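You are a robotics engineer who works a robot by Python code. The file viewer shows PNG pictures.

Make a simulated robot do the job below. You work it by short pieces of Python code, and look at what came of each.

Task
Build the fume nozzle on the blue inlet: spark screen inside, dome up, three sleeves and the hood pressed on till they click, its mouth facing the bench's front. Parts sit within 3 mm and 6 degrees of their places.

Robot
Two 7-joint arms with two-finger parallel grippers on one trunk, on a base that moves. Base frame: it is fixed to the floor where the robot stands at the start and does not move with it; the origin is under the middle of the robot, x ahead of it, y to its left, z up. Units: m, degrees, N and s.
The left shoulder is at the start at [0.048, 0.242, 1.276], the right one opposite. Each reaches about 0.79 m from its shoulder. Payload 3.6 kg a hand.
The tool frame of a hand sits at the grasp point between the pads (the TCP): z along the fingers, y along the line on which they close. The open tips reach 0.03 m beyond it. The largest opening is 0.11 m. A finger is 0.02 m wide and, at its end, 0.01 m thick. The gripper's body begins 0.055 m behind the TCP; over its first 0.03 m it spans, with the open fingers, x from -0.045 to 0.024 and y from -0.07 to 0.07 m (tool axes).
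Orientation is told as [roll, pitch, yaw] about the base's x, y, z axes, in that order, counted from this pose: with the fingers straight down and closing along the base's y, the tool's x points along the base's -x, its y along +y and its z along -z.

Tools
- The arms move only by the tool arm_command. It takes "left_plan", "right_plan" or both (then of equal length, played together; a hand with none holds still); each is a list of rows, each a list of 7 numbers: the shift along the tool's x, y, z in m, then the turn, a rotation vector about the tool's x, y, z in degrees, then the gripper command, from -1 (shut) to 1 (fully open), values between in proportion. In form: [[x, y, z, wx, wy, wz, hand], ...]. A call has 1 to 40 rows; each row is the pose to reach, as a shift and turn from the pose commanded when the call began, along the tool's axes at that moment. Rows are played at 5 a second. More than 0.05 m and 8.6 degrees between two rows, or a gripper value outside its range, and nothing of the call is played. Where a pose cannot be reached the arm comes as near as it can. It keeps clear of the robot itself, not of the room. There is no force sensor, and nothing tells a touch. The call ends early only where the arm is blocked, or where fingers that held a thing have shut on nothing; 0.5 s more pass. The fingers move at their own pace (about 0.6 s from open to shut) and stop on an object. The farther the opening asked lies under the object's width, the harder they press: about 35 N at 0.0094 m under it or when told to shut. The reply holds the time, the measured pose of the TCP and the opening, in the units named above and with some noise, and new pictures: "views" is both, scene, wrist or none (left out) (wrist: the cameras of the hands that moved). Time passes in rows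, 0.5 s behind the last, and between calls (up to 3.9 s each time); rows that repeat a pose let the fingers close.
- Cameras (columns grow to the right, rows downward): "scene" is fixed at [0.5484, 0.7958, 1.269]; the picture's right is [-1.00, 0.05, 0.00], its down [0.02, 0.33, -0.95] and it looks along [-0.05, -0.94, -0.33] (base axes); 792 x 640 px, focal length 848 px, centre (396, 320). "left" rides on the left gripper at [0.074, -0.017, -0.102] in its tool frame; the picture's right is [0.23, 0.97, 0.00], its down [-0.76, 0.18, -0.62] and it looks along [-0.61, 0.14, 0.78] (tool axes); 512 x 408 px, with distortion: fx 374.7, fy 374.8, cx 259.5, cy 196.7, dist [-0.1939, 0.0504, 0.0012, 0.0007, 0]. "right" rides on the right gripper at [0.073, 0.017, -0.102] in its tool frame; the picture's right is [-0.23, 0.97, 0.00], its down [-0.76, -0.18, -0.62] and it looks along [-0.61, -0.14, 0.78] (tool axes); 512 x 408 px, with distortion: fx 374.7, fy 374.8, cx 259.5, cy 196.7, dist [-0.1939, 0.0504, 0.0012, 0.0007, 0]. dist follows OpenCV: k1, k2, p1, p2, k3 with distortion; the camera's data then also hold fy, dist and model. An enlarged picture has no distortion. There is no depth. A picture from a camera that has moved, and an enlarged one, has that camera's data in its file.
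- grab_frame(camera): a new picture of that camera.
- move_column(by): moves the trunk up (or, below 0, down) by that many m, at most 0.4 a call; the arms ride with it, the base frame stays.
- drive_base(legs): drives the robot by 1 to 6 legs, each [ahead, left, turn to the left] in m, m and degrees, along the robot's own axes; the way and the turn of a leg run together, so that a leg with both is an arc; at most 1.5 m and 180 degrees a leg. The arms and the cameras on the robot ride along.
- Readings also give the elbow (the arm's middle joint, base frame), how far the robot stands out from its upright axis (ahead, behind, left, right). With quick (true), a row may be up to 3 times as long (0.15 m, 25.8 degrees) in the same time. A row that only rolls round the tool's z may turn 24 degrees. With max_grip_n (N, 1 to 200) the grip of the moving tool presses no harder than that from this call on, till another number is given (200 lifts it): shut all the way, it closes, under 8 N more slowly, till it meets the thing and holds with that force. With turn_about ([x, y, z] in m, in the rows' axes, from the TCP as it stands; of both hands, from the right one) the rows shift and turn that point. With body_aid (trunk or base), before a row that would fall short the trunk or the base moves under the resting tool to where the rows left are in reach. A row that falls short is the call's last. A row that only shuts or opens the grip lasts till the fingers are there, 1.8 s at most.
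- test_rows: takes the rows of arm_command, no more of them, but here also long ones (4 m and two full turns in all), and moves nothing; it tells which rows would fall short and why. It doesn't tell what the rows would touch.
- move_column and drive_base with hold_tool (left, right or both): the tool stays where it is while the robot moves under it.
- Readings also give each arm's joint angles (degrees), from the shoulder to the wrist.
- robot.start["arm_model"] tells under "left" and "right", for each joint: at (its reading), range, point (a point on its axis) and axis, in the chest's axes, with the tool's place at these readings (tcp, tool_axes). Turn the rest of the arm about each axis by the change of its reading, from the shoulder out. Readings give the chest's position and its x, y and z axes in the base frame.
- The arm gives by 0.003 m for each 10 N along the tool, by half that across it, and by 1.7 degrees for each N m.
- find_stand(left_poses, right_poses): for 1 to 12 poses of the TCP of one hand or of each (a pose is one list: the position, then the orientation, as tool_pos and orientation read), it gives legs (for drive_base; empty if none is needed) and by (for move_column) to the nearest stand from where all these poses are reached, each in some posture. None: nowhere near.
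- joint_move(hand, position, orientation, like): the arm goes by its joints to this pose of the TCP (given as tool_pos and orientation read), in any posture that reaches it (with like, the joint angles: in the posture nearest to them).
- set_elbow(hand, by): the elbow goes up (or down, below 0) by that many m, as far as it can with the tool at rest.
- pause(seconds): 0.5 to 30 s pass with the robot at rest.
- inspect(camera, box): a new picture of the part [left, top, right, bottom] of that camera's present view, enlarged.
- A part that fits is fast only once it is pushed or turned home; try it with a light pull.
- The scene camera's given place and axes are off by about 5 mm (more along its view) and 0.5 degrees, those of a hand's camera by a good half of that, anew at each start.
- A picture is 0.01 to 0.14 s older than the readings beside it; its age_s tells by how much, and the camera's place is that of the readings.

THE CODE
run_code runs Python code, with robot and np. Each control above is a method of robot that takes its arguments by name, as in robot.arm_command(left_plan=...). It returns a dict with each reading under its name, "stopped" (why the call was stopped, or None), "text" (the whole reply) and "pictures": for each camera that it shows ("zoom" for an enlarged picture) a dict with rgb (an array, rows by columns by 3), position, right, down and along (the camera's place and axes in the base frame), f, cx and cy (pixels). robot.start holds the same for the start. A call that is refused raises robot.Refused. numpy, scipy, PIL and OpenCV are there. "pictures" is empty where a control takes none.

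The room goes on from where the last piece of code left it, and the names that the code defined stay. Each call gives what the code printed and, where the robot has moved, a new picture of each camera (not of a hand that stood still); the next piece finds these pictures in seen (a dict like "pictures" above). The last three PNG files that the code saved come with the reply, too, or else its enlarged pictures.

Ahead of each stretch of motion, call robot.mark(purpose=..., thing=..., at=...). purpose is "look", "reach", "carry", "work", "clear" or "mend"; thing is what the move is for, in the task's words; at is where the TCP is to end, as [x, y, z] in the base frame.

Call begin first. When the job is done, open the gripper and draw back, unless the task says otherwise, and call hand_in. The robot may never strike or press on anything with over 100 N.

Request:
begin()

```text
The code runs in /workdir/runs/start0.
t: 0.0
left_tool_pos: [0.3471, -0.0369, 1.2111]
left_orientation: [0.0, 0.0, 0.0]
left_finger_gap: 0.1102
left_joint angles: [122.0, 7.1, -94.8, 101.1, -94.7, 101.2, -119.9]
left_elbow: [0.3251, 0.2518, 1.419]
right_tool_pos: [0.3448, -0.4536, 1.211]
right_orientation: [-0.1, 0.0, 0.1]
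right_finger_gap: 0.1099
right_joint angles: [68.9, 84.2, -38.3, 111.9, 163.3, -154.4, 93.7]
right_elbow: [0.103, -0.5483, 1.2762]
trunk travel left (down, up): [-0.391, 0.373]
robot x, y, heading: [0.0004, -0.0014, 0.2]
stands out: [0.412, 0.27, 0.31, 0.616]
chest position: [0.0286, 0.0005, 1.2763]
chest axes: [[0.9969, 0.0, -0.079], [0.0, 1.0, 0.0002], [0.079, -0.0002, 0.9969]]
at 0 s; pictures: scene, right, left
```

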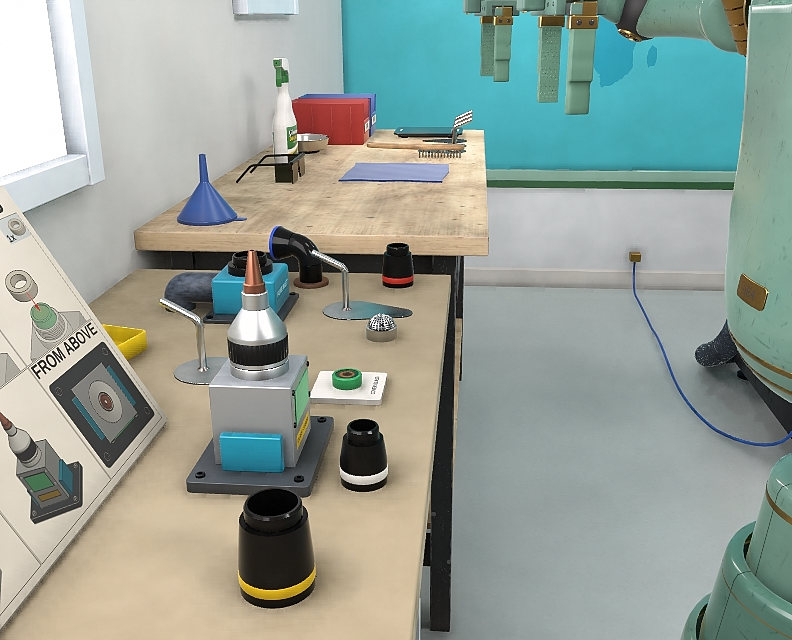

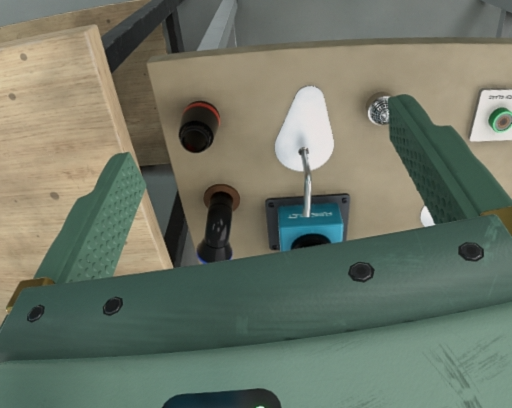

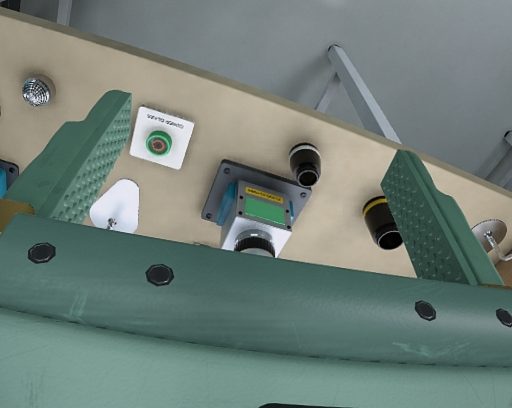

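```python
import pprint
from PIL import Image
s=robot.start
for k,v in s.items():
    if k=='pictures':
        for c,p in v.items():
            print(c,{a:(b if a!='rgb' else b.shape) for a,b in p.items()})
    elif k!='text': print(k,v)
def zoom(cam,box,name):
    r=robot.inspect(camera=cam,box=box)
    p=r['pictures']['zoom']
    Image.fromarray(p['rgb']).save(name)
    return p
z1=zoom('scene',[150,200,310,340],'z1.png')
z2=zoom('scene',[290,220,440,360],'z2.png')
z3=zoom('scene',[0,180,200,640],'z3.png')
print({a:(b if a!='rgb' else b.shape) for a,b in z1.items()})
```

```text
stopped None
t 0.0
left_tool_pos [0.3471, -0.0369, 1.2111]
left_orientation [0.0, 0.0, 0.0]
left_finger_gap 0.1102
left_joint angles [122.0, 7.1, -94.8, 101.1, -94.7, 101.2, -119.9]
left_elbow [0.3251, 0.2518, 1.419]
right_tool_pos [0.3448, -0.4536, 1.211]
right_orientation [-0.1, 0.0, 0.1]
right_finger_gap 0.1099
right_joint angles [68.9, 84.2, -38.3, 111.9, 163.3, -154.4, 93.7]
right_elbow [0.103, -0.5483, 1.2762]
trunk travel left (down, up) [-0.391, 0.373]
robot x, y, heading [0.0004, -0.0014, 0.2]
stands out [0.412, 0.27, 0.31, 0.616]
chest position [0.0286, 0.0005, 1.2763]
chest axes [[0.9969, 0.0, -0.079], [0.0, 1.0, 0.0002], [0.079, -0.0002, 0.9969]]
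scene {'position': array([0.5484, 0.7958, 1.269 ]), 'right': array([-0.9988,  0.0486,  0.    ]), 'down': array([ 0.0159,  0.326 , -0.9452]), 'along': array([-0.0459, -0.9441, -0.3264]), 'f': 848.2, 'cx': 396.0, 'cy': 320.0, 'age_s': 0.06, 'rgb': (640, 792, 3)}
right {'position': array([ 0.271 , -0.4358,  1.3117]), 'right': array([ 0.2256,  0.9742, -0.002 ]), 'down': array([ 0.7621, -0.1752,  0.6233]), 'along': array([ 0.6069, -0.1422, -0.782 ]), 'f': 374.7, 'cx': 259.5, 'cy': 196.7, 'fy': 374.8, 'dist': array([-0.1939,  0.0504,  0.0012,  0.0007,  0.    ]), 'model': 'radial', 'age_s': 0.046, 'rgb': (408, 512, 3)}
left {'position': array([ 0.2736, -0.0549,  1.3142]), 'right': array([-0.2274,  0.9738,  0.0011]), 'down': array([0.7618, 0.1771, 0.6231]), 'along': array([ 0.6067,  0.1426, -0.7821]), 'f': 374.7, 'cx': 259.5, 'cy': 196.7, 'fy': 374.8, 'dist': array([-0.1939,  0.0504,  0.0012,  0.0007,  0.    ]), 'model': 'radial', 'age_s': 0.038, 'rgb': (408, 512, 3)}
arm_model {'left': {'at': [122.0, 7.06, -94.76, 101.07, -94.66, 101.19, -119.89], 'range': [[-66.0, 170.0], [-23.0, 147.0], [-147.0, 147.0], [2.0, 144.0], [-164.0, 164.0], [-164.0, 164.0], [-172.0, 172.0]], 'point': [[0.0195, 0.174, 0.0002], [0.0195, 0.242, 0.0002], [0.0982, 0.2535, 0.0494], [0.2863, 0.2515, 0.1642], [0.3097, 0.1579, 0.1694], [0.3065, -0.0368, 0.1486], [0.3108, -0.0368, 0.0938]], 'axis': [[0.0, -1.0, 0.0002], [-0.5302, 0.0002, 0.8479], [-0.8415, -0.123, -0.5261], [0.5197, 0.0822, -0.8504], [0.0164, 0.9942, 0.1061], [0.7088, 0.4319, 0.5577], [-0.0789, 0.0002, 0.9969]], 'slides': [False, False, False, False, False, False, False], 'tcp': [0.3215, -0.0368, -0.0408], 'tool_axes': [[-0.9969, -0.0003, -0.0789], [-0.0003, 1.0, -0.0002], [0.0789, -0.0002, -0.9969]]}, 'right': {'at': [68.9, 84.18, -38.31, 111.9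, 163.28, -154.35, 93.7], 'range': [[-66.0, 170.0], [-23.0, 147.0], [-147.0, 147.0], [2.0, 144.0], [-164.0, 164.0], [-164.0, 164.0], [-172.0, 172.0]], 'point': [[0.0195, -0.1734, 0.0003], [0.0195, -0.2414, 0.0003], [0.0283, -0.3345, -0.0031], [0.074, -0.55, 0.0039], [0.156, -0.5366, 0.0533], [0.3049, -0.4525, 0.1487], [0.3093, -0.4526, 0.0939]], 'axis': [[0.0, -1.0, 0.0002], [-0.3597, -0.0002, -0.9331], [0.0946, -0.9949, -0.0363], [-0.5054, -0.0794, 0.8592], [0.7605, 0.4296, 0.487], [0.9011, 0.0567, -0.43], [0.0795, -0.0019, -0.9968]], 'slides': [False, False, False, False, False, False, False], 'tcp': [0.32, -0.4528, -0.0407], 'tool_axes': [[-0.9968, -0.0019, -0.0795], [-0.0018, 1.0, -0.002], [0.0795, -0.0019, -0.9968]]}}
{'position': array([0.5484, 0.7958, 1.269 ]), 'right': array([-0.9988,  0.0486,  0.    ]), 'down': array([ 0.0159,  0.326 , -0.9452]), 'along': array([-0.0459, -0.9441, -0.3264]), 'f': 3877.3, 'cx': 1154.9, 'cy': 548.6, 'age_s': 0.06, 'rgb': (640, 792, 3)}
at 0 s; pictures: z1.png, z2.png, z3.png
```

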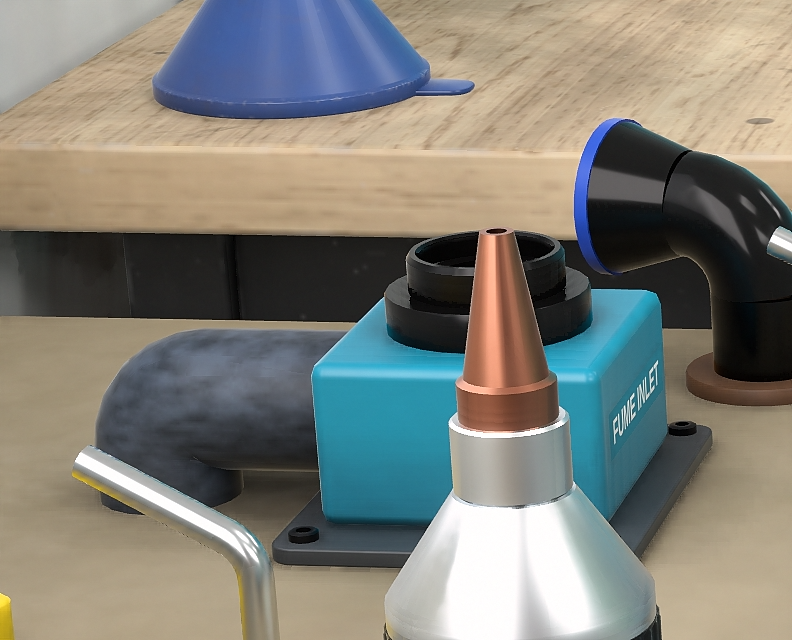

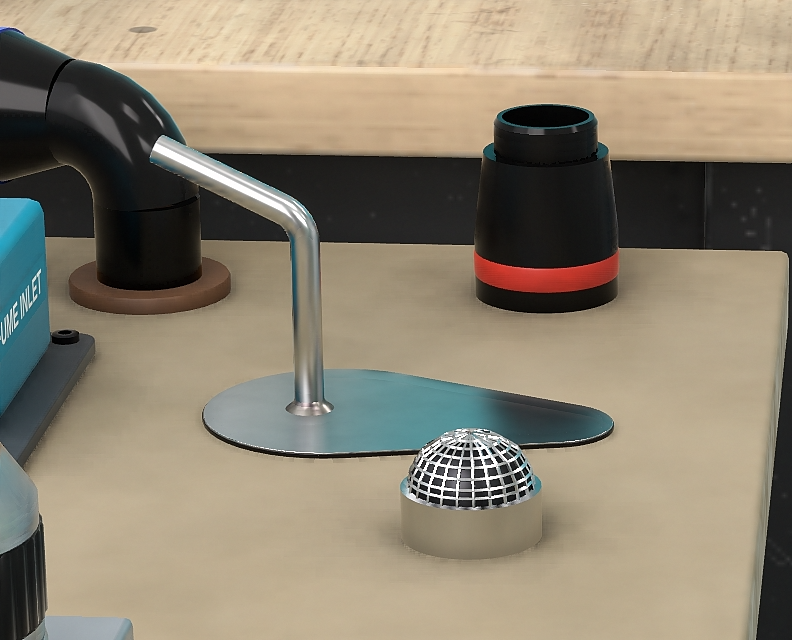

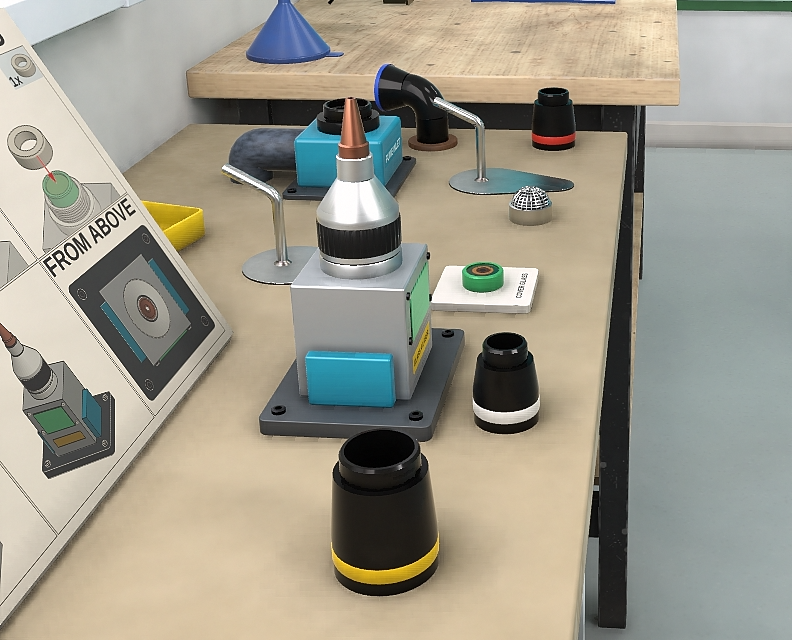

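```python
z4=zoom('scene',[210,480,350,615],'z1.png')
z5=zoom('scene',[300,395,432,502],'z2.png')
z6=zoom('scene',[230,200,362,307],'z3.png')
for z in (z4,z5,z6): print(z['f'],z['cx'],z['cy'])
```

```text
4020.9 945.9 -758.5
5073.1 575.4 -448.6
5073.1 994.1 717.8
at 0 s; pictures: z1.png, z2.png, z3.png
```

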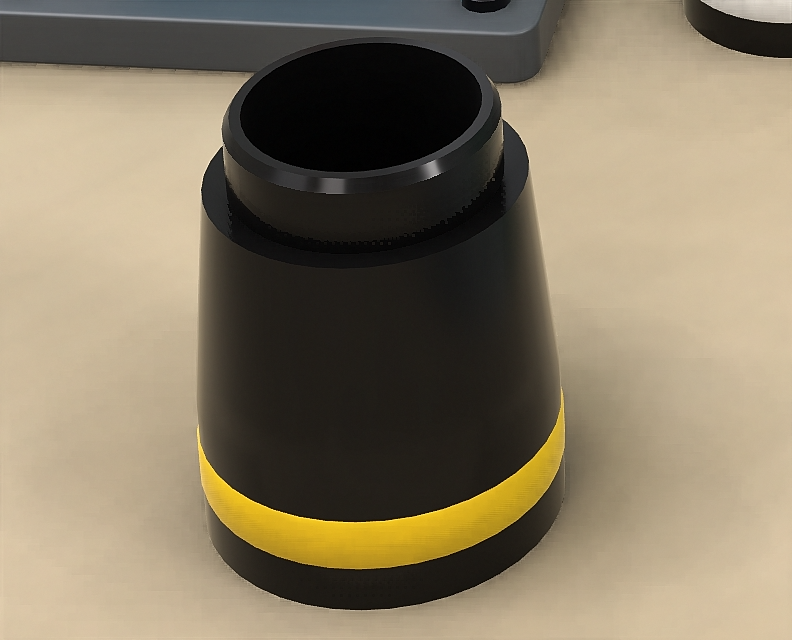

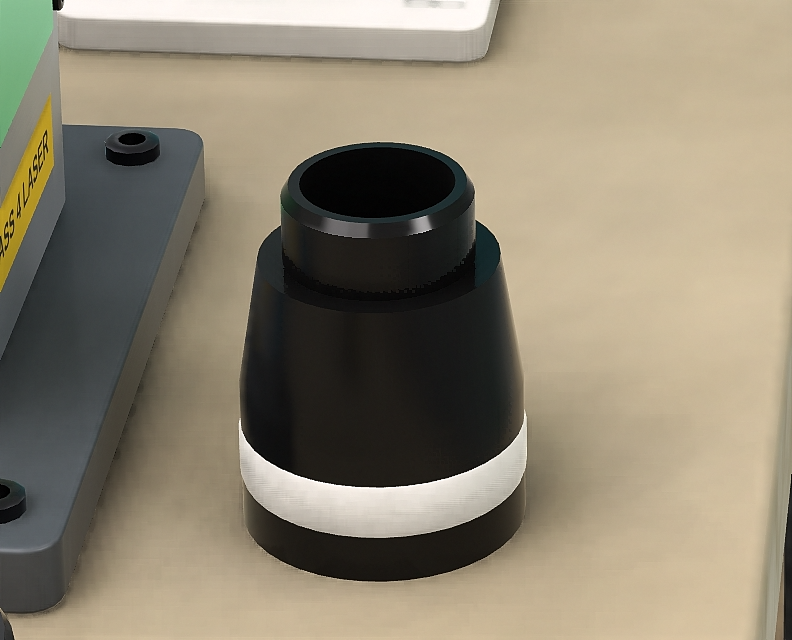

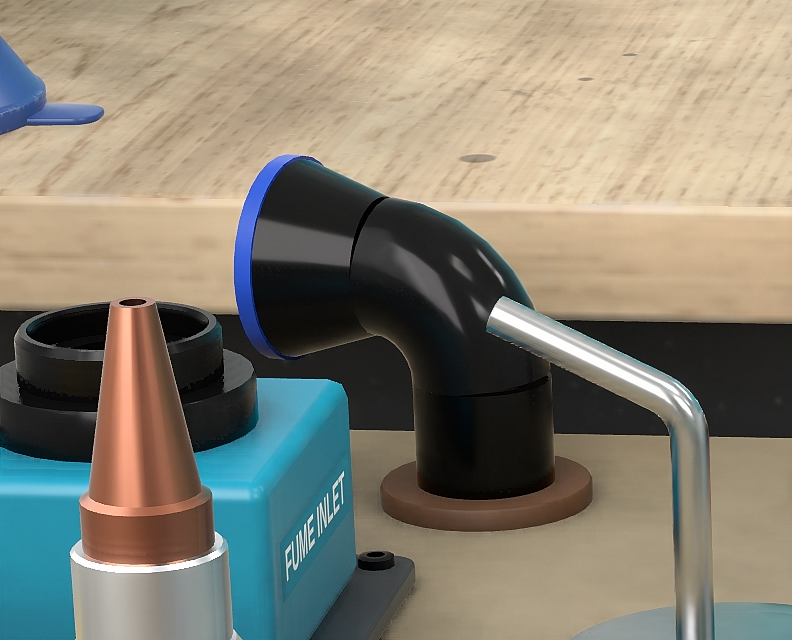

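```python
r1=zoom('right',[140,80,370,270],'z1.png')
l1=zoom('left',[260,110,440,260],'z2.png')
l2=zoom('left',[0,40,200,200],'z3.png')
for z in (r1,l1,l2): print({a:(b if a!='rgb' else b.shape) for a,b in z.items()})
```

```text
{'position': array([ 0.271 , -0.4358,  1.3117]), 'right': array([ 0.2256,  0.9742, -0.002 ]), 'down': array([ 0.7621, -0.1752,  0.6233]), 'along': array([ 0.6069, -0.1422, -0.782 ]), 'f': 779.0, 'cx': 266.3, 'cy': 252.9, 'age_s': 0.046, 'rgb': (410, 512, 3)}
{'position': array([ 0.2736, -0.0549,  1.3142]), 'right': array([-0.2274,  0.9738,  0.0011]), 'down': array([0.7618, 0.1771, 0.6231]), 'along': array([ 0.6067,  0.1426, -0.7821]), 'f': 967.8, 'cx': 8.1, 'cy': 237.8, 'age_s': 0.038, 'rgb': (410, 512, 3)}
{'position': array([ 0.2736, -0.0549,  1.3142]), 'right': array([-0.2274,  0.9738,  0.0011]), 'down': array([0.7618, 0.1771, 0.6231]), 'along': array([ 0.6067,  0.1426, -0.7821]), 'f': 799.9, 'cx': 639.7, 'cy': 394.5, 'age_s': 0.038, 'rgb': (410, 512, 3)}
at 0 s; pictures: z1.png, z2.png, z3.png
```

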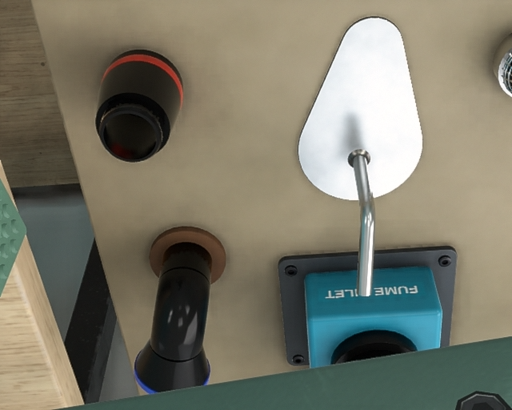

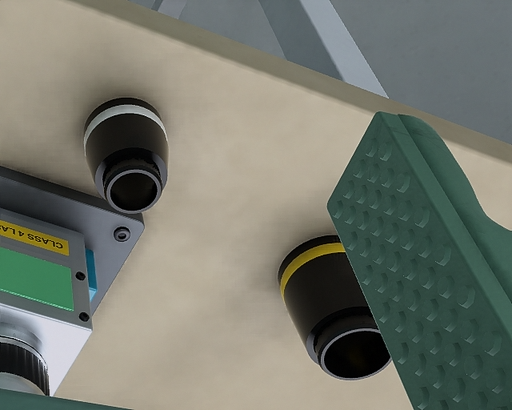

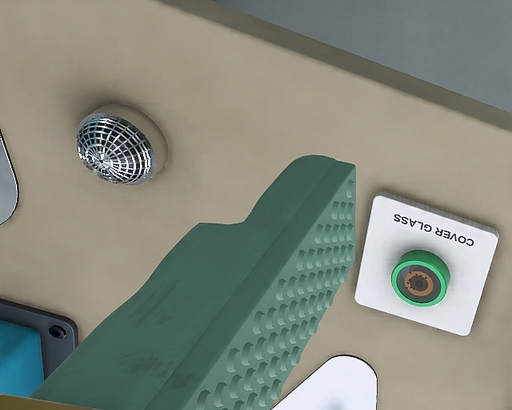

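```python
import cv2
from scipy.spatial.transform import Rotation as Rot
from scipy.optimize import least_squares
def ray(p,u,v):
    if 'dist' in p and p.get('dist') is not None:
        K=np.array([[p['f'],0,p['cx']],[0,p.get('fy',p['f']),p['cy']],[0,0,1]])
        x,y=cv2.undistortPointsIter(np.array([[[u,v]]],float),K,np.array(p['dist']),None,None,(3,100,1e-9))[0,0]
    else:
        x,y=(u-p['cx'])/p['f'],(v-p['cy'])/p['f']
    d=np.array(p['along'])+x*np.array(p['right'])+y*np.array(p['down'])
    return np.array(p['position']),d/np.linalg.norm(d)
def proj(p,X):
    X=np.atleast_2d(X)-np.array(p['position'])
    R=np.array([p['right'],p['down'],p['along']])
    c=X@R.T
    x,y=c[:,0]/c[:,2],c[:,1]/c[:,2]
    if 'dist' in p and p.get('dist') is not None:
        k1,k2,p1,p2,k3=p['dist']; r2=x*x+y*y
        g=1+k1*r2+k2*r2*r2+k3*r2**3
        x,y=x*g+2*p1*x*y+p2*(r2+2*x*x), y*g+p1*(r2+2*y*y)+2*p2*x*y
    return np.c_[p['f']*x+p['cx'],p.get('fy',p['f'])*y+p['cy']]
def tri(*obs):
    A=np.zeros((3,3));b=np.zeros(3);rs=[]
    for p,u,v in obs:
        o,d=ray(p,u,v);M=np.eye(3)-np.outer(d,d);A+=M;b+=M@o;rs.append((o,M))
    X=np.linalg.solve(A,b)
    return X.round(4),[round(float(np.linalg.norm(M@(X-o))),4) for o,M in rs]
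def onz(p,u,v,z):
    o,d=ray(p,u,v);return o+d*(z-o[2])/d[2]
np.set_printoptions(precision=4,suppress=True)
print('red top',tri((z2,546,119),(r1,132,130)))
print('white top',tri((z5,377,182),(l1,133,191)))
print('yellow top',tri((z4,361,107),(l1,357,355)))
print('screen top',tri((z2,470,433),(l2,104,163)))
print('inlet screw',tri((z6,376,555),(r1,291,269)))
print('pipe base',tri((z2,309,405),(r1,359,158)))
print('pipe tip',tri((z2,158,150),(r1,364,294)))
print('laser screw',tri((z5,2,490),(l1,122,235)))
S0=robot.start['pictures']
print('screen top',tri((S0['right'],379,113),(l2,104,163)))
print('inlet screw 2',tri((r1,446,260),(l2,57,331)))
```

```text
red top (array([ 0.4742, -0.5618,  0.9252]), [0.006, 0.006])
white top (array([0.5428, 0.0731, 0.9134]), [0.0021, 0.0021])
yellow top (array([0.6137, 0.228 , 0.9267]), [0.0012, 0.0012])
screen top (array([ 0.5122, -0.301 ,  0.8953]), [0.0039, 0.0039])
inlet screw (array([ 0.6456, -0.5042,  0.864 ]), [0.0063, 0.0063])
pipe base (array([ 0.5613, -0.4391,  0.8592]), [0.0044, 0.0044])
pipe tip (array([ 0.6095, -0.451 ,  0.9437]), [0.0051, 0.0051])
laser screw (array([0.6026, 0.0904, 0.8703]), [0.0015, 0.0015])
screen top (array([ 0.5296, -0.3257,  0.8471]), [0.0045, 0.0045])
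inlet screw 2 (array([ 0.6788, -0.3864,  0.8382]), [0.0014, 0.0014])
at 0 s; pictures: none, as the robot has not moved
```

```python
for nm,p,pts in [('right',S0['right'],[(148,63),(330,46),(511,43),(197,262)]),('left',S0['left'],[(0,7),(200,80),(511,200)]),('scene',S0['scene'],[(450,276),(418,639),(140,270)])]:
    for u,v in pts: print(nm,u,v,onz(p,u,v,0.852))
print('wood corner',tri((S0['right'],88,28),(S0['scene'],488,238)))
print(z2['f'],z2['cx'],z2['cy'])
for u,v in [(291,269),(446,260),(298,359)]: print(onz(r1,u,v,0.86))
L=[[0.614,0.228,0.93,0,0,0],[0.543,0.073,0.92,0,0,0],[0.70,-0.445,1.0,0,0,0],[0.70,-0.445,1.15,0,0,0]]
Rr=[[0.52,-0.31,0.885,0,0,0],[0.70,-0.445,0.96,0,0,0],[0.48,-0.56,0.93,0,0,0],[0.70,-0.445,1.2,0,0,0]]
print(robot.find_stand(left_poses=L,right_poses=Rr)['text'])
print(robot.find_stand(left_poses=L[1:],right_poses=Rr)['text'])
print(robot.find_stand(right_poses=Rr)['text'])
print(robot.find_stand(left_poses=L[:2],right_poses=Rr[:1])['text'])
a=zoom('left',[400,170,512,290],'z1.png')
b=zoom('scene',[440,0,640,130],'z2.png')
c=zoom('right',[250,170,370,266],'z3.png')
```

```text
right 148 63 [ 0.3852 -0.6082  0.852 ]
right 330 46 [ 0.4171 -0.3821  0.852 ]
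right 511 43 [ 0.4514 -0.1429  0.852 ]
right 197 262 [ 0.752  -0.6667  0.852 ]
left 0 7 [ 0.4091 -0.3572  0.852 ]
left 200 80 [ 0.4621 -0.0891  0.852 ]
left 511 200 [0.5394 0.4584 0.852 ]
scene 450 276 [ 0.3826 -0.6443  0.852 ]
scene 418 639 [0.5081 0.2942 0.852 ]
scene 140 270 [ 0.9406 -0.7108  0.852 ]
wood corner (array([ 0.3163, -0.6312,  0.9226]), [0.003, 0.003])
3877.3 537.7 457.1
[ 0.6409 -0.5033  0.86  ]
[ 0.6582 -0.3887  0.86  ]
[ 0.7374 -0.5177  0.86  ]
legs: [[0.225, -0.375, 0.0]]
by: 0.0
legs: [[0.225, -0.375, 0.0]]
by: 0.0
legs: [[0.225, -0.075, 0.0]]
by: 0.0
legs: [[0.075, 0.0, 0.0]]
by: -0.1
at 0 s; pictures: scene, z1.png, z2.png, z3.png
```

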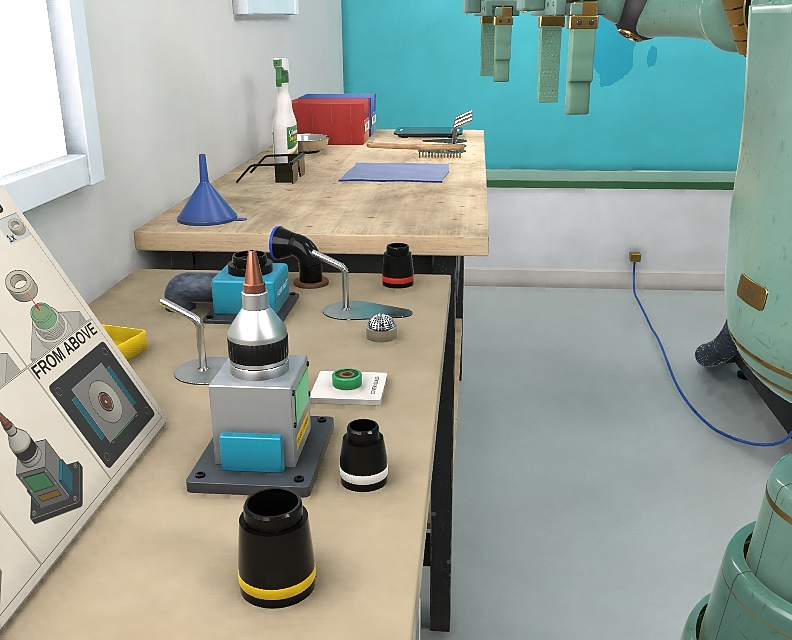

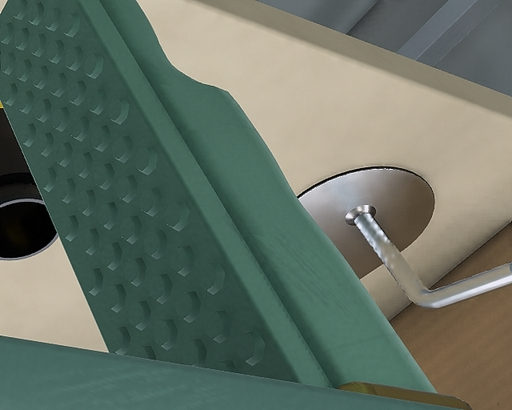

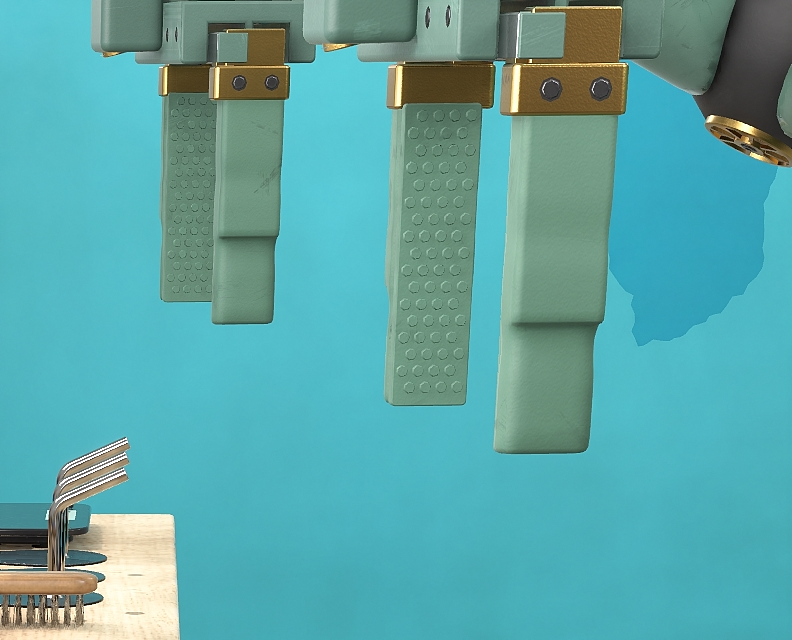

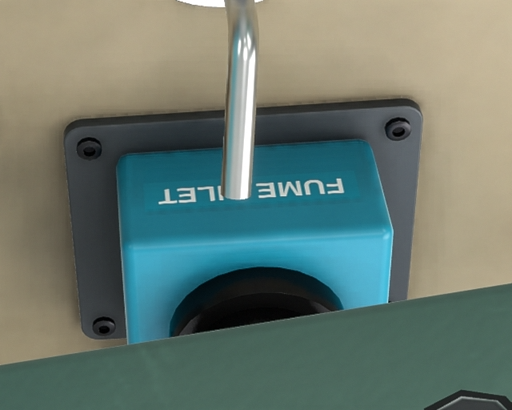

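```python
zfing=b; rin=c
AM=robot.start['arm_model']
def fk(hand,q):
    m=AM[hand];R=np.eye(3);t=np.zeros(3);pts=[]
    for i in range(7):
        p=np.array(m['point'][i]);a=np.array(m['axis'][i]);a=a/np.linalg.norm(a)
        pts.append(R@p+t)
        Ri=Rot.from_rotvec(a*np.radians(q[i]-m['at'][i])).as_matrix()
        t=t+R@(p-Ri@p);R=R@Ri
    return R@np.array(m['tcp'])+t,R@np.array(m['tool_axes']).T,pts
R0=np.diag([-1.,1,-1])
def Rof(o): return Rot.from_euler('xyz',o,degrees=True).as_matrix()@R0
def oof(R): return Rot.from_matrix(R@R0.T).as_euler('xyz',degrees=True)
CP0=np.array(robot.start['chest position']);CR0=np.array(robot.start['chest axes']).T
def chest(stand,dz=0):
    Rz=Rot.from_euler('z',stand[2],degrees=True).as_matrix()
    return Rz@CP0+np.array([stand[0],stand[1],dz]),Rz@CR0
def ik(hand,pos,ori,ch,q0=None):
    cp,cr=ch;P=cr.T@(np.array(pos)-cp);Rt=cr.T@Rof(ori)
    m=AM[hand];rg=np.array(m['range']);q0=np.array(m['at'] if q0 is None else q0,float)
    def f(q):
        p,R,_=fk(hand,q)
        return np.r_[(p-P)*1000,Rot.from_matrix(R@Rt.T).as_rotvec()*200,(q-q0)*0.002]
    s=least_squares(f,np.clip(q0,rg[:,0]+2.1,rg[:,1]-2.1),bounds=(rg[:,0]+2,rg[:,1]-2))
    return s.x,np.linalg.norm(s.fun[:6])
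for stand in [(0.16,-0.36,-8.3),(0.17,-0.38,-4),(0.18,-0.33,-12),(0.15,-0.38,-8.3)]:
  for dz in (0,-0.06):
    print(stand,dz)
    for hand,P in [('left',(0.614,0.228,0.94)),('left',(0.543,0.073,0.93)),('left',(0.698,-0.453,1.0)),('left',(0.698,-0.453,1.15)),('right',(0.52,-0.31,0.89)),('right',(0.698,-0.453,0.96)),('right',(0.48,-0.56,0.93)),('right',(0.61,-0.575,0.905)),('right',(0.698,-0.453,1.17))]:
        q,e=ik(hand,P,(0,0,-8),chest(stand,dz));print('  ',hand,P,q.round(0),round(e,1))
```

```text
(0.16, -0.36, -8.3) 0
   left (0.614, 0.228, 0.94) [ 113.   82. -145.   87. -121.   57. -170.] 75.8
   left (0.543, 0.073, 0.93) [ 118.   88. -145.  112. -125.   71. -170.] 13.2
   left (0.698, -0.453, 1.0) [  94.   -4. -111.   51. -102.   88. -152.] 0.0
   left (0.698, -0.453, 1.15) [ 110.   -3. -108.   53.  -98.  103. -160.] 0.0
   right (0.52, -0.31, 0.89) [  51.   -6.  -77.   81.   84. -119.  119.] 0.0
   right (0.698, -0.453, 0.96) [  71.    0.  -69.   54.   95. -112.   85.] 0.0
   right (0.48, -0.56, 0.93) [  37.   35.  -55.  121.   99. -136.  116.] 0.0
   right (0.61, -0.575, 0.905) [  51.   25.  -59.   88.   91. -118.   89.] 0.0
   right (0.698, -0.453, 1.17) [  89.   -0.  -60.   58.  127. -147.  112.] 0.0
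(0.16, -0.36, -8.3) -0.06
   left (0.614, 0.228, 0.94) [ 123.   85. -145.   91. -128.   70. -170.] 94.9
   left (0.543, 0.073, 0.93) [ -19.  120.  -20.  115.  -90.   45. -170.] 3.1
   left (0.698, -0.453, 1.0) [ 101.   -3. -109.   54. -101.   93. -153.] 0.0
   left (0.698, -0.453, 1.15) [ 116.   -5. -108.   47.  -97.  111. -167.] 0.0
   right (0.52, -0.31, 0.89) [  55.   -7.  -74.   87.   96. -132.  130.] 0.0
   right (0.698, -0.453, 0.96) [  74.    1.  -64.   59.  102. -123.   93.] 0.0
   right (0.48, -0.56, 0.93) [  47.   36.  -57.  126.  117. -144.  129.] 0.0
   right (0.61, -0.575, 0.905) [  54.   26.  -54.   93.  102. -132.   99.] 0.0
   right (0.698, -0.453, 1.17) [  98.   -2.  -61.   52.  138. -152.  114.] 0.0
(0.17, -0.38, -4) 0
   left (0.614, 0.228, 0.94) [ 111.   77. -145.   85. -118.   54. -170.] 79.1
   left (0.543, 0.073, 0.93) [ 116.   82. -145.  109. -121.   67. -170.] 16.1
   left (0.698, -0.453, 1.0) [  95.   -6. -111.   52. -102.   88. -153.] 0.0
   left (0.698, -0.453, 1.15) [ 111.   -5. -107.   54.  -98.  103. -161.] 0.0
   right (0.52, -0.31, 0.89) [  50.   -5.  -77.   83.   84. -121.  125.] 0.0
   right (0.698, -0.453, 0.96) [  67.    6.  -66.   64.   95. -117.   94.] 0.0
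   right (0.48, -0.56, 0.93) [  35.   37.  -55.  126.   99. -136.  123.] 0.0
   right (0.61, -0.575, 0.905) [  47.   29.  -57.   95.   91. -120.   96.] 0.0
   right (0.698, -0.453, 1.17) [  89.    6.  -62.   67.  133. -148.  121.] 0.0
(0.17, -0.38, -4) -0.06
   left (0.614, 0.228, 0.94) [ 121.   80. -145.   90. -125.   66. -170.] 95.1
   left (0.543, 0.073, 0.93) [ 127.   86. -145.  115. -127.   82. -170.] 34.7
   left (0.698, -0.453, 1.0) [ 101.   -5. -109.   55. -101.   93. -155.] 0.0
   left (0.698, -0.453, 1.15) [ 117.   -7. -107.   48.  -97.  111. -168.] 0.0
   right (0.52, -0.31, 0.89) [  54.   -5.  -74.   90.   97. -134.  136.] 0.0
   right (0.698, -0.453, 0.96) [  71.    6.  -62.   68.  104. -129.  103.] 0.0
   right (0.48, -0.56, 0.93) [  46.   39.  -58.  131.  116. -143.  136.] 0.0
   right (0.61, -0.575, 0.905) [  51.   30.  -53.  100.  104. -134.  107.] 0.0
   right (0.698, -0.453, 1.17) [  98.    5.  -65.   62.  144. -151.  123.] 0.0
(0.18, -0.33, -12) 0
   left (0.614, 0.228, 0.94) [ -29.  115.  -26.   96.  -90.   31. -170.] 46.6
   left (0.543, 0.073, 0.93) [  89.   97. -117.  119. -127.   73. -170.] 0.0
   left (0.698, -0.453, 1.0) [  95.   -2. -111.   58. -103.   87. -144.] 0.0
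   left (0.698, -0.453, 1.15) [ 111.   -1. -107.   59.  -98.  102. -152.] 0.0
   right (0.52, -0.31, 0.89) [  48.   -4.  -77.   87.   85. -123.  120.] 0.0
   right (0.698, -0.453, 0.96) [  69.    2.  -68.   60.   95. -115.   86.] 0.0
   right (0.48, -0.56, 0.93) [  36.   36.  -54.  122.   99. -135.  111.] 0.0
   right (0.61, -0.575, 0.905) [  50.   26.  -58.   89.   91. -118.   86.] 0.0
   right (0.698, -0.453, 1.17) [  88.    1.  -60.   63.  131. -149.  113.] 0.0
(0.18, -0.33, -12) -0.06
   left (0.614, 0.228, 0.94) [ -15.  121.  -35.  102.  -90.   35. -170.] 54.7
   left (0.543, 0.073, 0.93) [  36.  104.  -61.  124. -116.   71. -170.] 0.0
   left (0.698, -0.453, 1.0) [ 102.   -1. -109.   60. -101.   92. -146.] 0.0
   left (0.698, -0.453, 1.15) [ 117.   -2. -107.   54.  -97.  109. -158.] 0.0
   right (0.52, -0.31, 0.89) [  52.   -5.  -74.   93.   98. -137.  132.] 0.0
   right (0.698, -0.453, 0.96) [  72.    2.  -63.   64.  103. -127.   94.] 0.0
   right (0.48, -0.56, 0.93) [  46.   38.  -55.  128.  117. -144.  125.] 0.0
   right (0.61, -0.575, 0.905) [  53.   26.  -53.   95.  103. -133.   97.] 0.0
   right (0.698, -0.453, 1.17) [  98.   -0.  -63.   57.  141. -153.  116.] 0.0
(0.15, -0.38, -8.3) 0
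   left (0.614, 0.228, 0.94) [ 111.   81. -145.   83. -119.   54. -170.] 82.9
   left (0.543, 0.073, 0.93) [ 117.   87. -145.  108. -124.   70. -170.] 21.7
   left (0.698, -0.453, 1.0) [  95.   -1. -111.   53. -102.   87. -153.] 0.0
   left (0.698, -0.453, 1.15) [ 111.   -0. -108.   54.  -98.  103. -161.] 0.0
   right (0.52, -0.31, 0.89) [  53.  -10.  -79.   74.   84. -115.  117.] 0.0
   right (0.698, -0.453, 0.96) [  73.   -5.  -72.   45.   96. -107.   81.] 0.0
   right (0.48, -0.56, 0.93) [  39.   31.  -57.  118.   99. -137.  118.] 0.0
   right (0.61, -0.575, 0.905) [  53.   22.  -61.   84.   90. -117.   89.] 0.0
   right (0.698, -0.453, 1.17) [  91.   -5.  -60.   50.  123. -143.  106.] 0.0
(0.15, -0.38, -8.3) -0.06
   left (0.614, 0.228, 0.94) [ 122.   84. -145.   88. -127.   67. -170.] 100.8
   left (0.543, 0.073, 0.93) [ -20.  120.  -21.  113.  -90.   44. -170.] 11.8
   left (0.698, -0.453, 1.0) [ 101.    0. -110.   56. -101.   93. -155.] 0.0
   left (0.698, -0.453, 1.15) [ 116.   -2. -108.   49.  -97.  111. -168.] 0.0
   right (0.52, -0.31, 0.89) [  57.  -11.  -75.   81.   95. -128.  127.] 0.0
   right (0.698, -0.453, 0.96) [  77.   -3.  -67.   51.  101. -119.   90.] 0.0
   right (0.48, -0.56, 0.93) [  50.   33.  -59.  123.  117. -144.  131.] 0.0
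   right (0.61, -0.575, 0.905) [  56.   22.  -56.   90.  101. -131.  100.] 0.0
   right (0.698, -0.453, 1.17) [  99.   -8.  -60.   42.  132. -149.  108.] 0.0
at 0 s; pictures: none, as the robot has not moved
```

```python
from PIL import ImageDraw
def frame(cam): 
    r=robot.grab_frame(camera=cam); return r['pictures'][cam]
def zat(cam,X,size,full=None):
    p=full if full is not None else frame(cam)
    X=np.array(X,float);u,v=proj(p,X)[0];d=(X-p['position'])@p['along']
    H,W=p['rgb'].shape[:2]
    h=max(size*p['f']/d/2,H/12);w=h*W/H
    box=[int(round(max(0,u-w))),int(round(max(0,v-h))),int(round(min(W,u+w))),int(round(min(H,v+h)))]
    z=robot.inspect(camera=cam,box=box)['pictures']['zoom'];z['cam']=cam
    return z
def gam(a,g=0.6): return (255*(a/255.)**g).astype(np.uint8)
def sheet(ps,name,cols=2,g=1.0):
    ims=[p if isinstance(p,np.ndarray) else p['rgb'] for p in ps]
    H=max(i.shape[0] for i in ims);W=max(i.shape[1] for i in ims);rows=-(-len(ims)//cols)
    A=np.zeros((H*rows,W*cols,3),np.uint8)
    for k,i in enumerate(ims): A[k//cols*H:k//cols*H+i.shape[0],k%cols*W:k%cols*W+i.shape[1]]=i
    Image.fromarray(gam(A,g)).save(name)
Z={}
fl,fr,fs=frame('left'),frame('right'),frame('scene')
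print(fl['position'],fr['position'],fl['along'],fr['along'])
Z['l0_white']=zat('left',(0.543,0.073,0.89),0.10,fl)
Z['l0_yellow']=zat('left',(0.614,0.228,0.895),0.11,fl)
Z['l0_screen']=zat('left',(0.515,-0.305,0.875),0.08,fl)
Z['l0_glass']=zat('left',onz(fl,160,141,0.865),0.09,fl)
Z['l0_screw']=zat('left',(0.658,-0.387,0.86),0.08,fl)
Z['l0_laser']=zat('left',onz(fl,220,190,0.865),0.11,fl)
Z['r0_red']=zat('right',(0.478,-0.56,0.89),0.10,fr)
Z['r0_screen']=zat('right',(0.515,-0.31,0.875),0.08,fr)
Z['r0_glass']=zat('right',onz(fr,498,120,0.865),0.09,fr)
Z['r0_hood']=zat('right',onz(fr,218,225,0.9),0.13,fr)
Z['r0_inlet']=rin
Z['r0_pipe']=zat('right',(0.561,-0.439,0.859),0.08,fr)
sheet([Z[k] for k in Z if k[0]=='l'],'z1.png',3,0.8)
sheet([Z[k] for k in Z if k[0]=='r'],'z2.png',3,0.8)
Z['s_red']=zat('scene',(0.476,-0.56,0.89),0.05,fs)
Z['s_screen']=zat('scene',(0.53,-0.31,0.885),0.05,fs)
Z['s_glass']=zat('scene',onz(fs,345,395,0.865),0.05,fs)
Z['s_inlet']=zat('scene',(0.69,-0.45,0.90),0.05,fs)
Z['s_white']=z5;Z['s_yellow']=z4;Z['s_hood']=z6;Z['s_fing']=zfing
sheet([Z[k] for k in ('s_red','s_screen','s_glass','s_inlet')],'z3.png',2,0.8)
```

```text
[ 0.2736 -0.0549  1.3142] [ 0.271  -0.4358  1.3117] [ 0.6067  0.1426 -0.7821] [ 0.6069 -0.1422 -0.782 ]
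at 0 s; pictures: z1.png, z2.png, z3.png
```

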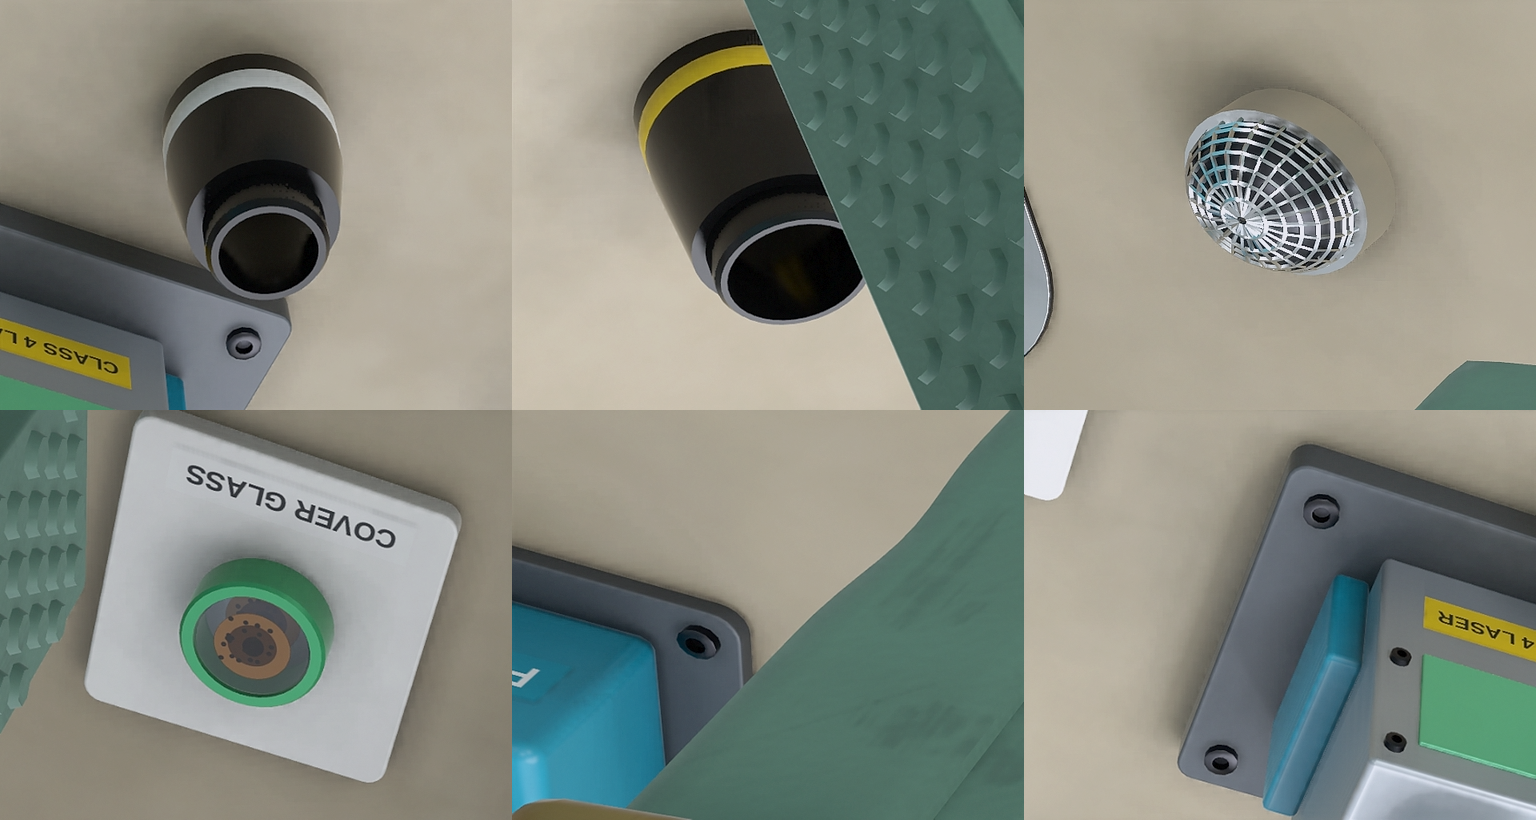

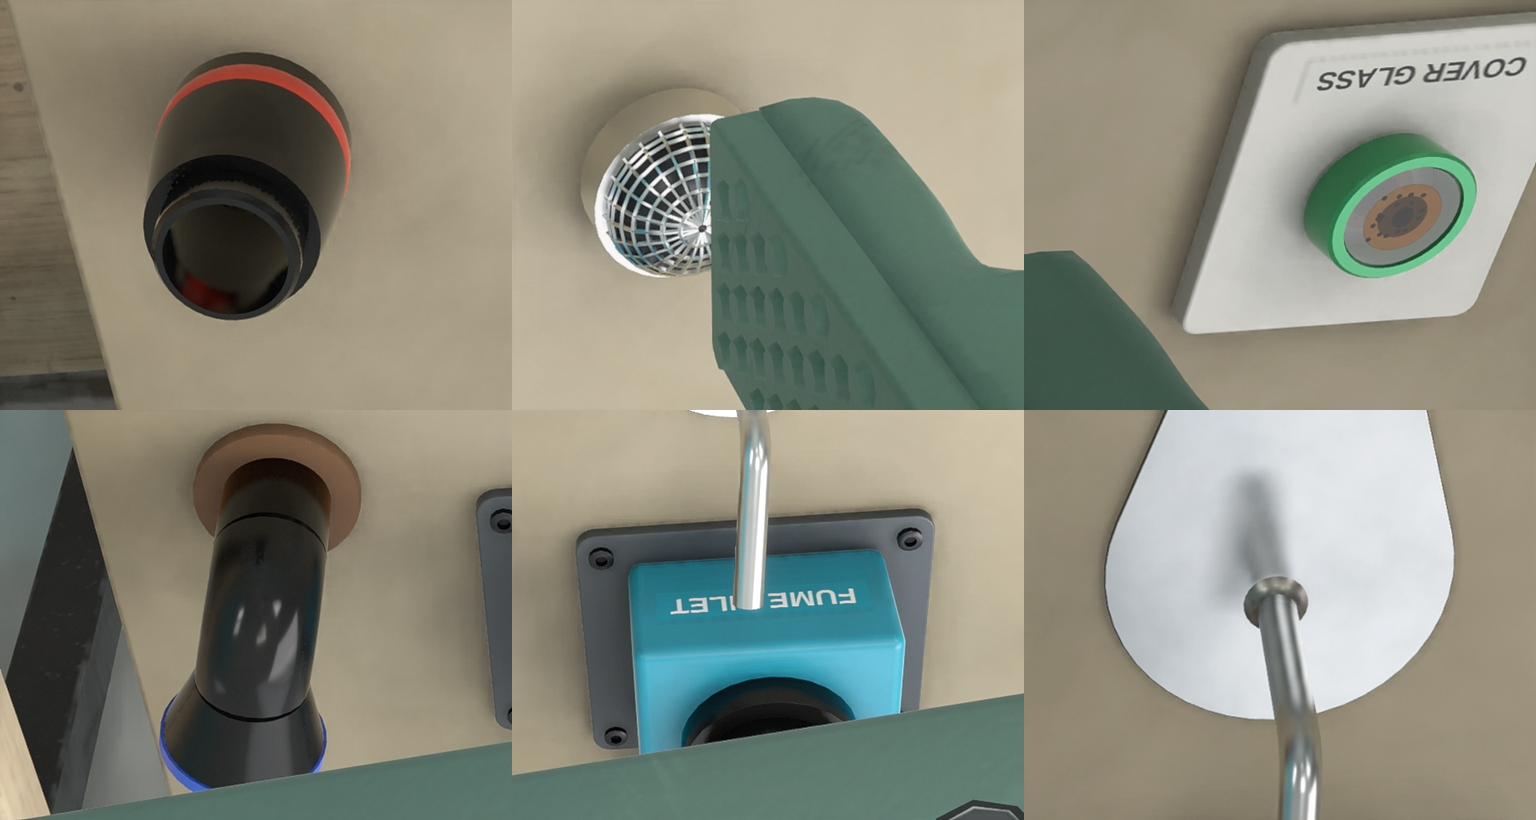

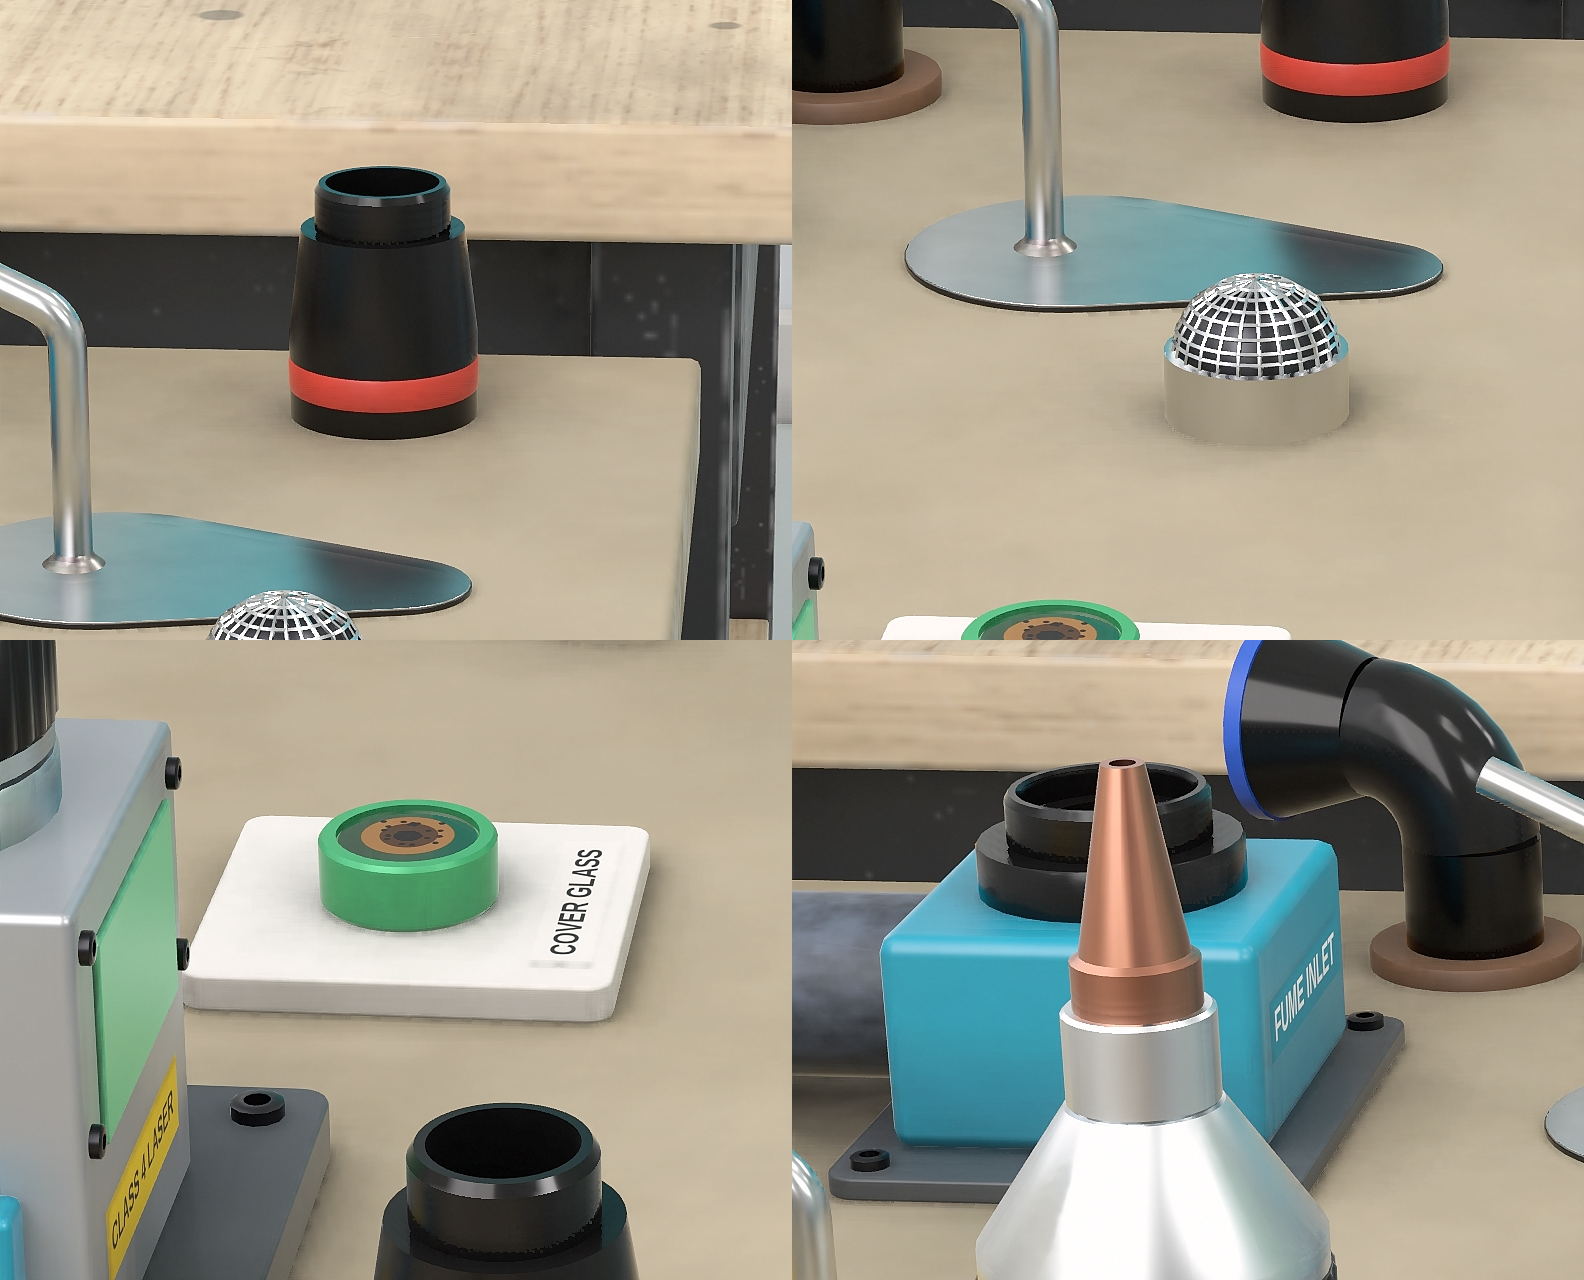

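```python
ST=robot.start
def tool(r,hand): return np.array(r[hand+'_tool_pos']),Rof(r[hand+'_orientation'])
def draw(p,curves,g=0.8,col=(255,0,255),cam=None):
    im=Image.fromarray(gam(p['rgb'],g));d=ImageDraw.Draw(im)
    for c in curves:
        for u,v in proj(cam or p,c):
            if abs(u)<5000 and abs(v)<5000: d.rectangle([u-.5,v-.5,u+.4,v+.4],fill=col)
    return np.array(im)
def seg(a,b,n=20): return np.linspace(a,b,n)
ims=[]
for hand,f in (('left',fl),('right',fr)):
    P,R=tool(ST,hand)
    for sgn in (-1,1):
        z=zat(hand,P+R@np.array([0,sgn*0.055,0.012]),0.035,f);Z[f'{hand[0]}0_f{sgn}']=z
        cs=[seg([.01,sgn*.055,-.03],[.01,sgn*.055,.03],61),seg([-.01,sgn*.055,-.03],[-.01,sgn*.055,.03],61),seg([-.01,sgn*.055,.03],[.01,sgn*.055,.03],21)]
        ims.append(draw(z,[c@R.T+P for c in cs]))
sheet(ims,'z1.png',2)
ims=[]
for hand in ('left','right'):
    P,R=tool(ST,hand);z=zat('scene',P,0.05,fs);Z['s_f'+hand]=z
    cs=[]
    for sgn in (-1,1): cs+=[seg([.01,sgn*.055,-.03],[.01,sgn*.055,.03],31),seg([-.01,sgn*.055,-.03],[-.01,sgn*.055,.03],31),seg([-.01,sgn*.055,.03],[.01,sgn*.055,.03],11)]
    ims.append(draw(z,[c@R.T+P for c in cs]))
sheet(ims,'z2.png',2)
```

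```text
at 0 s; pictures: z1.png, z2.png
```

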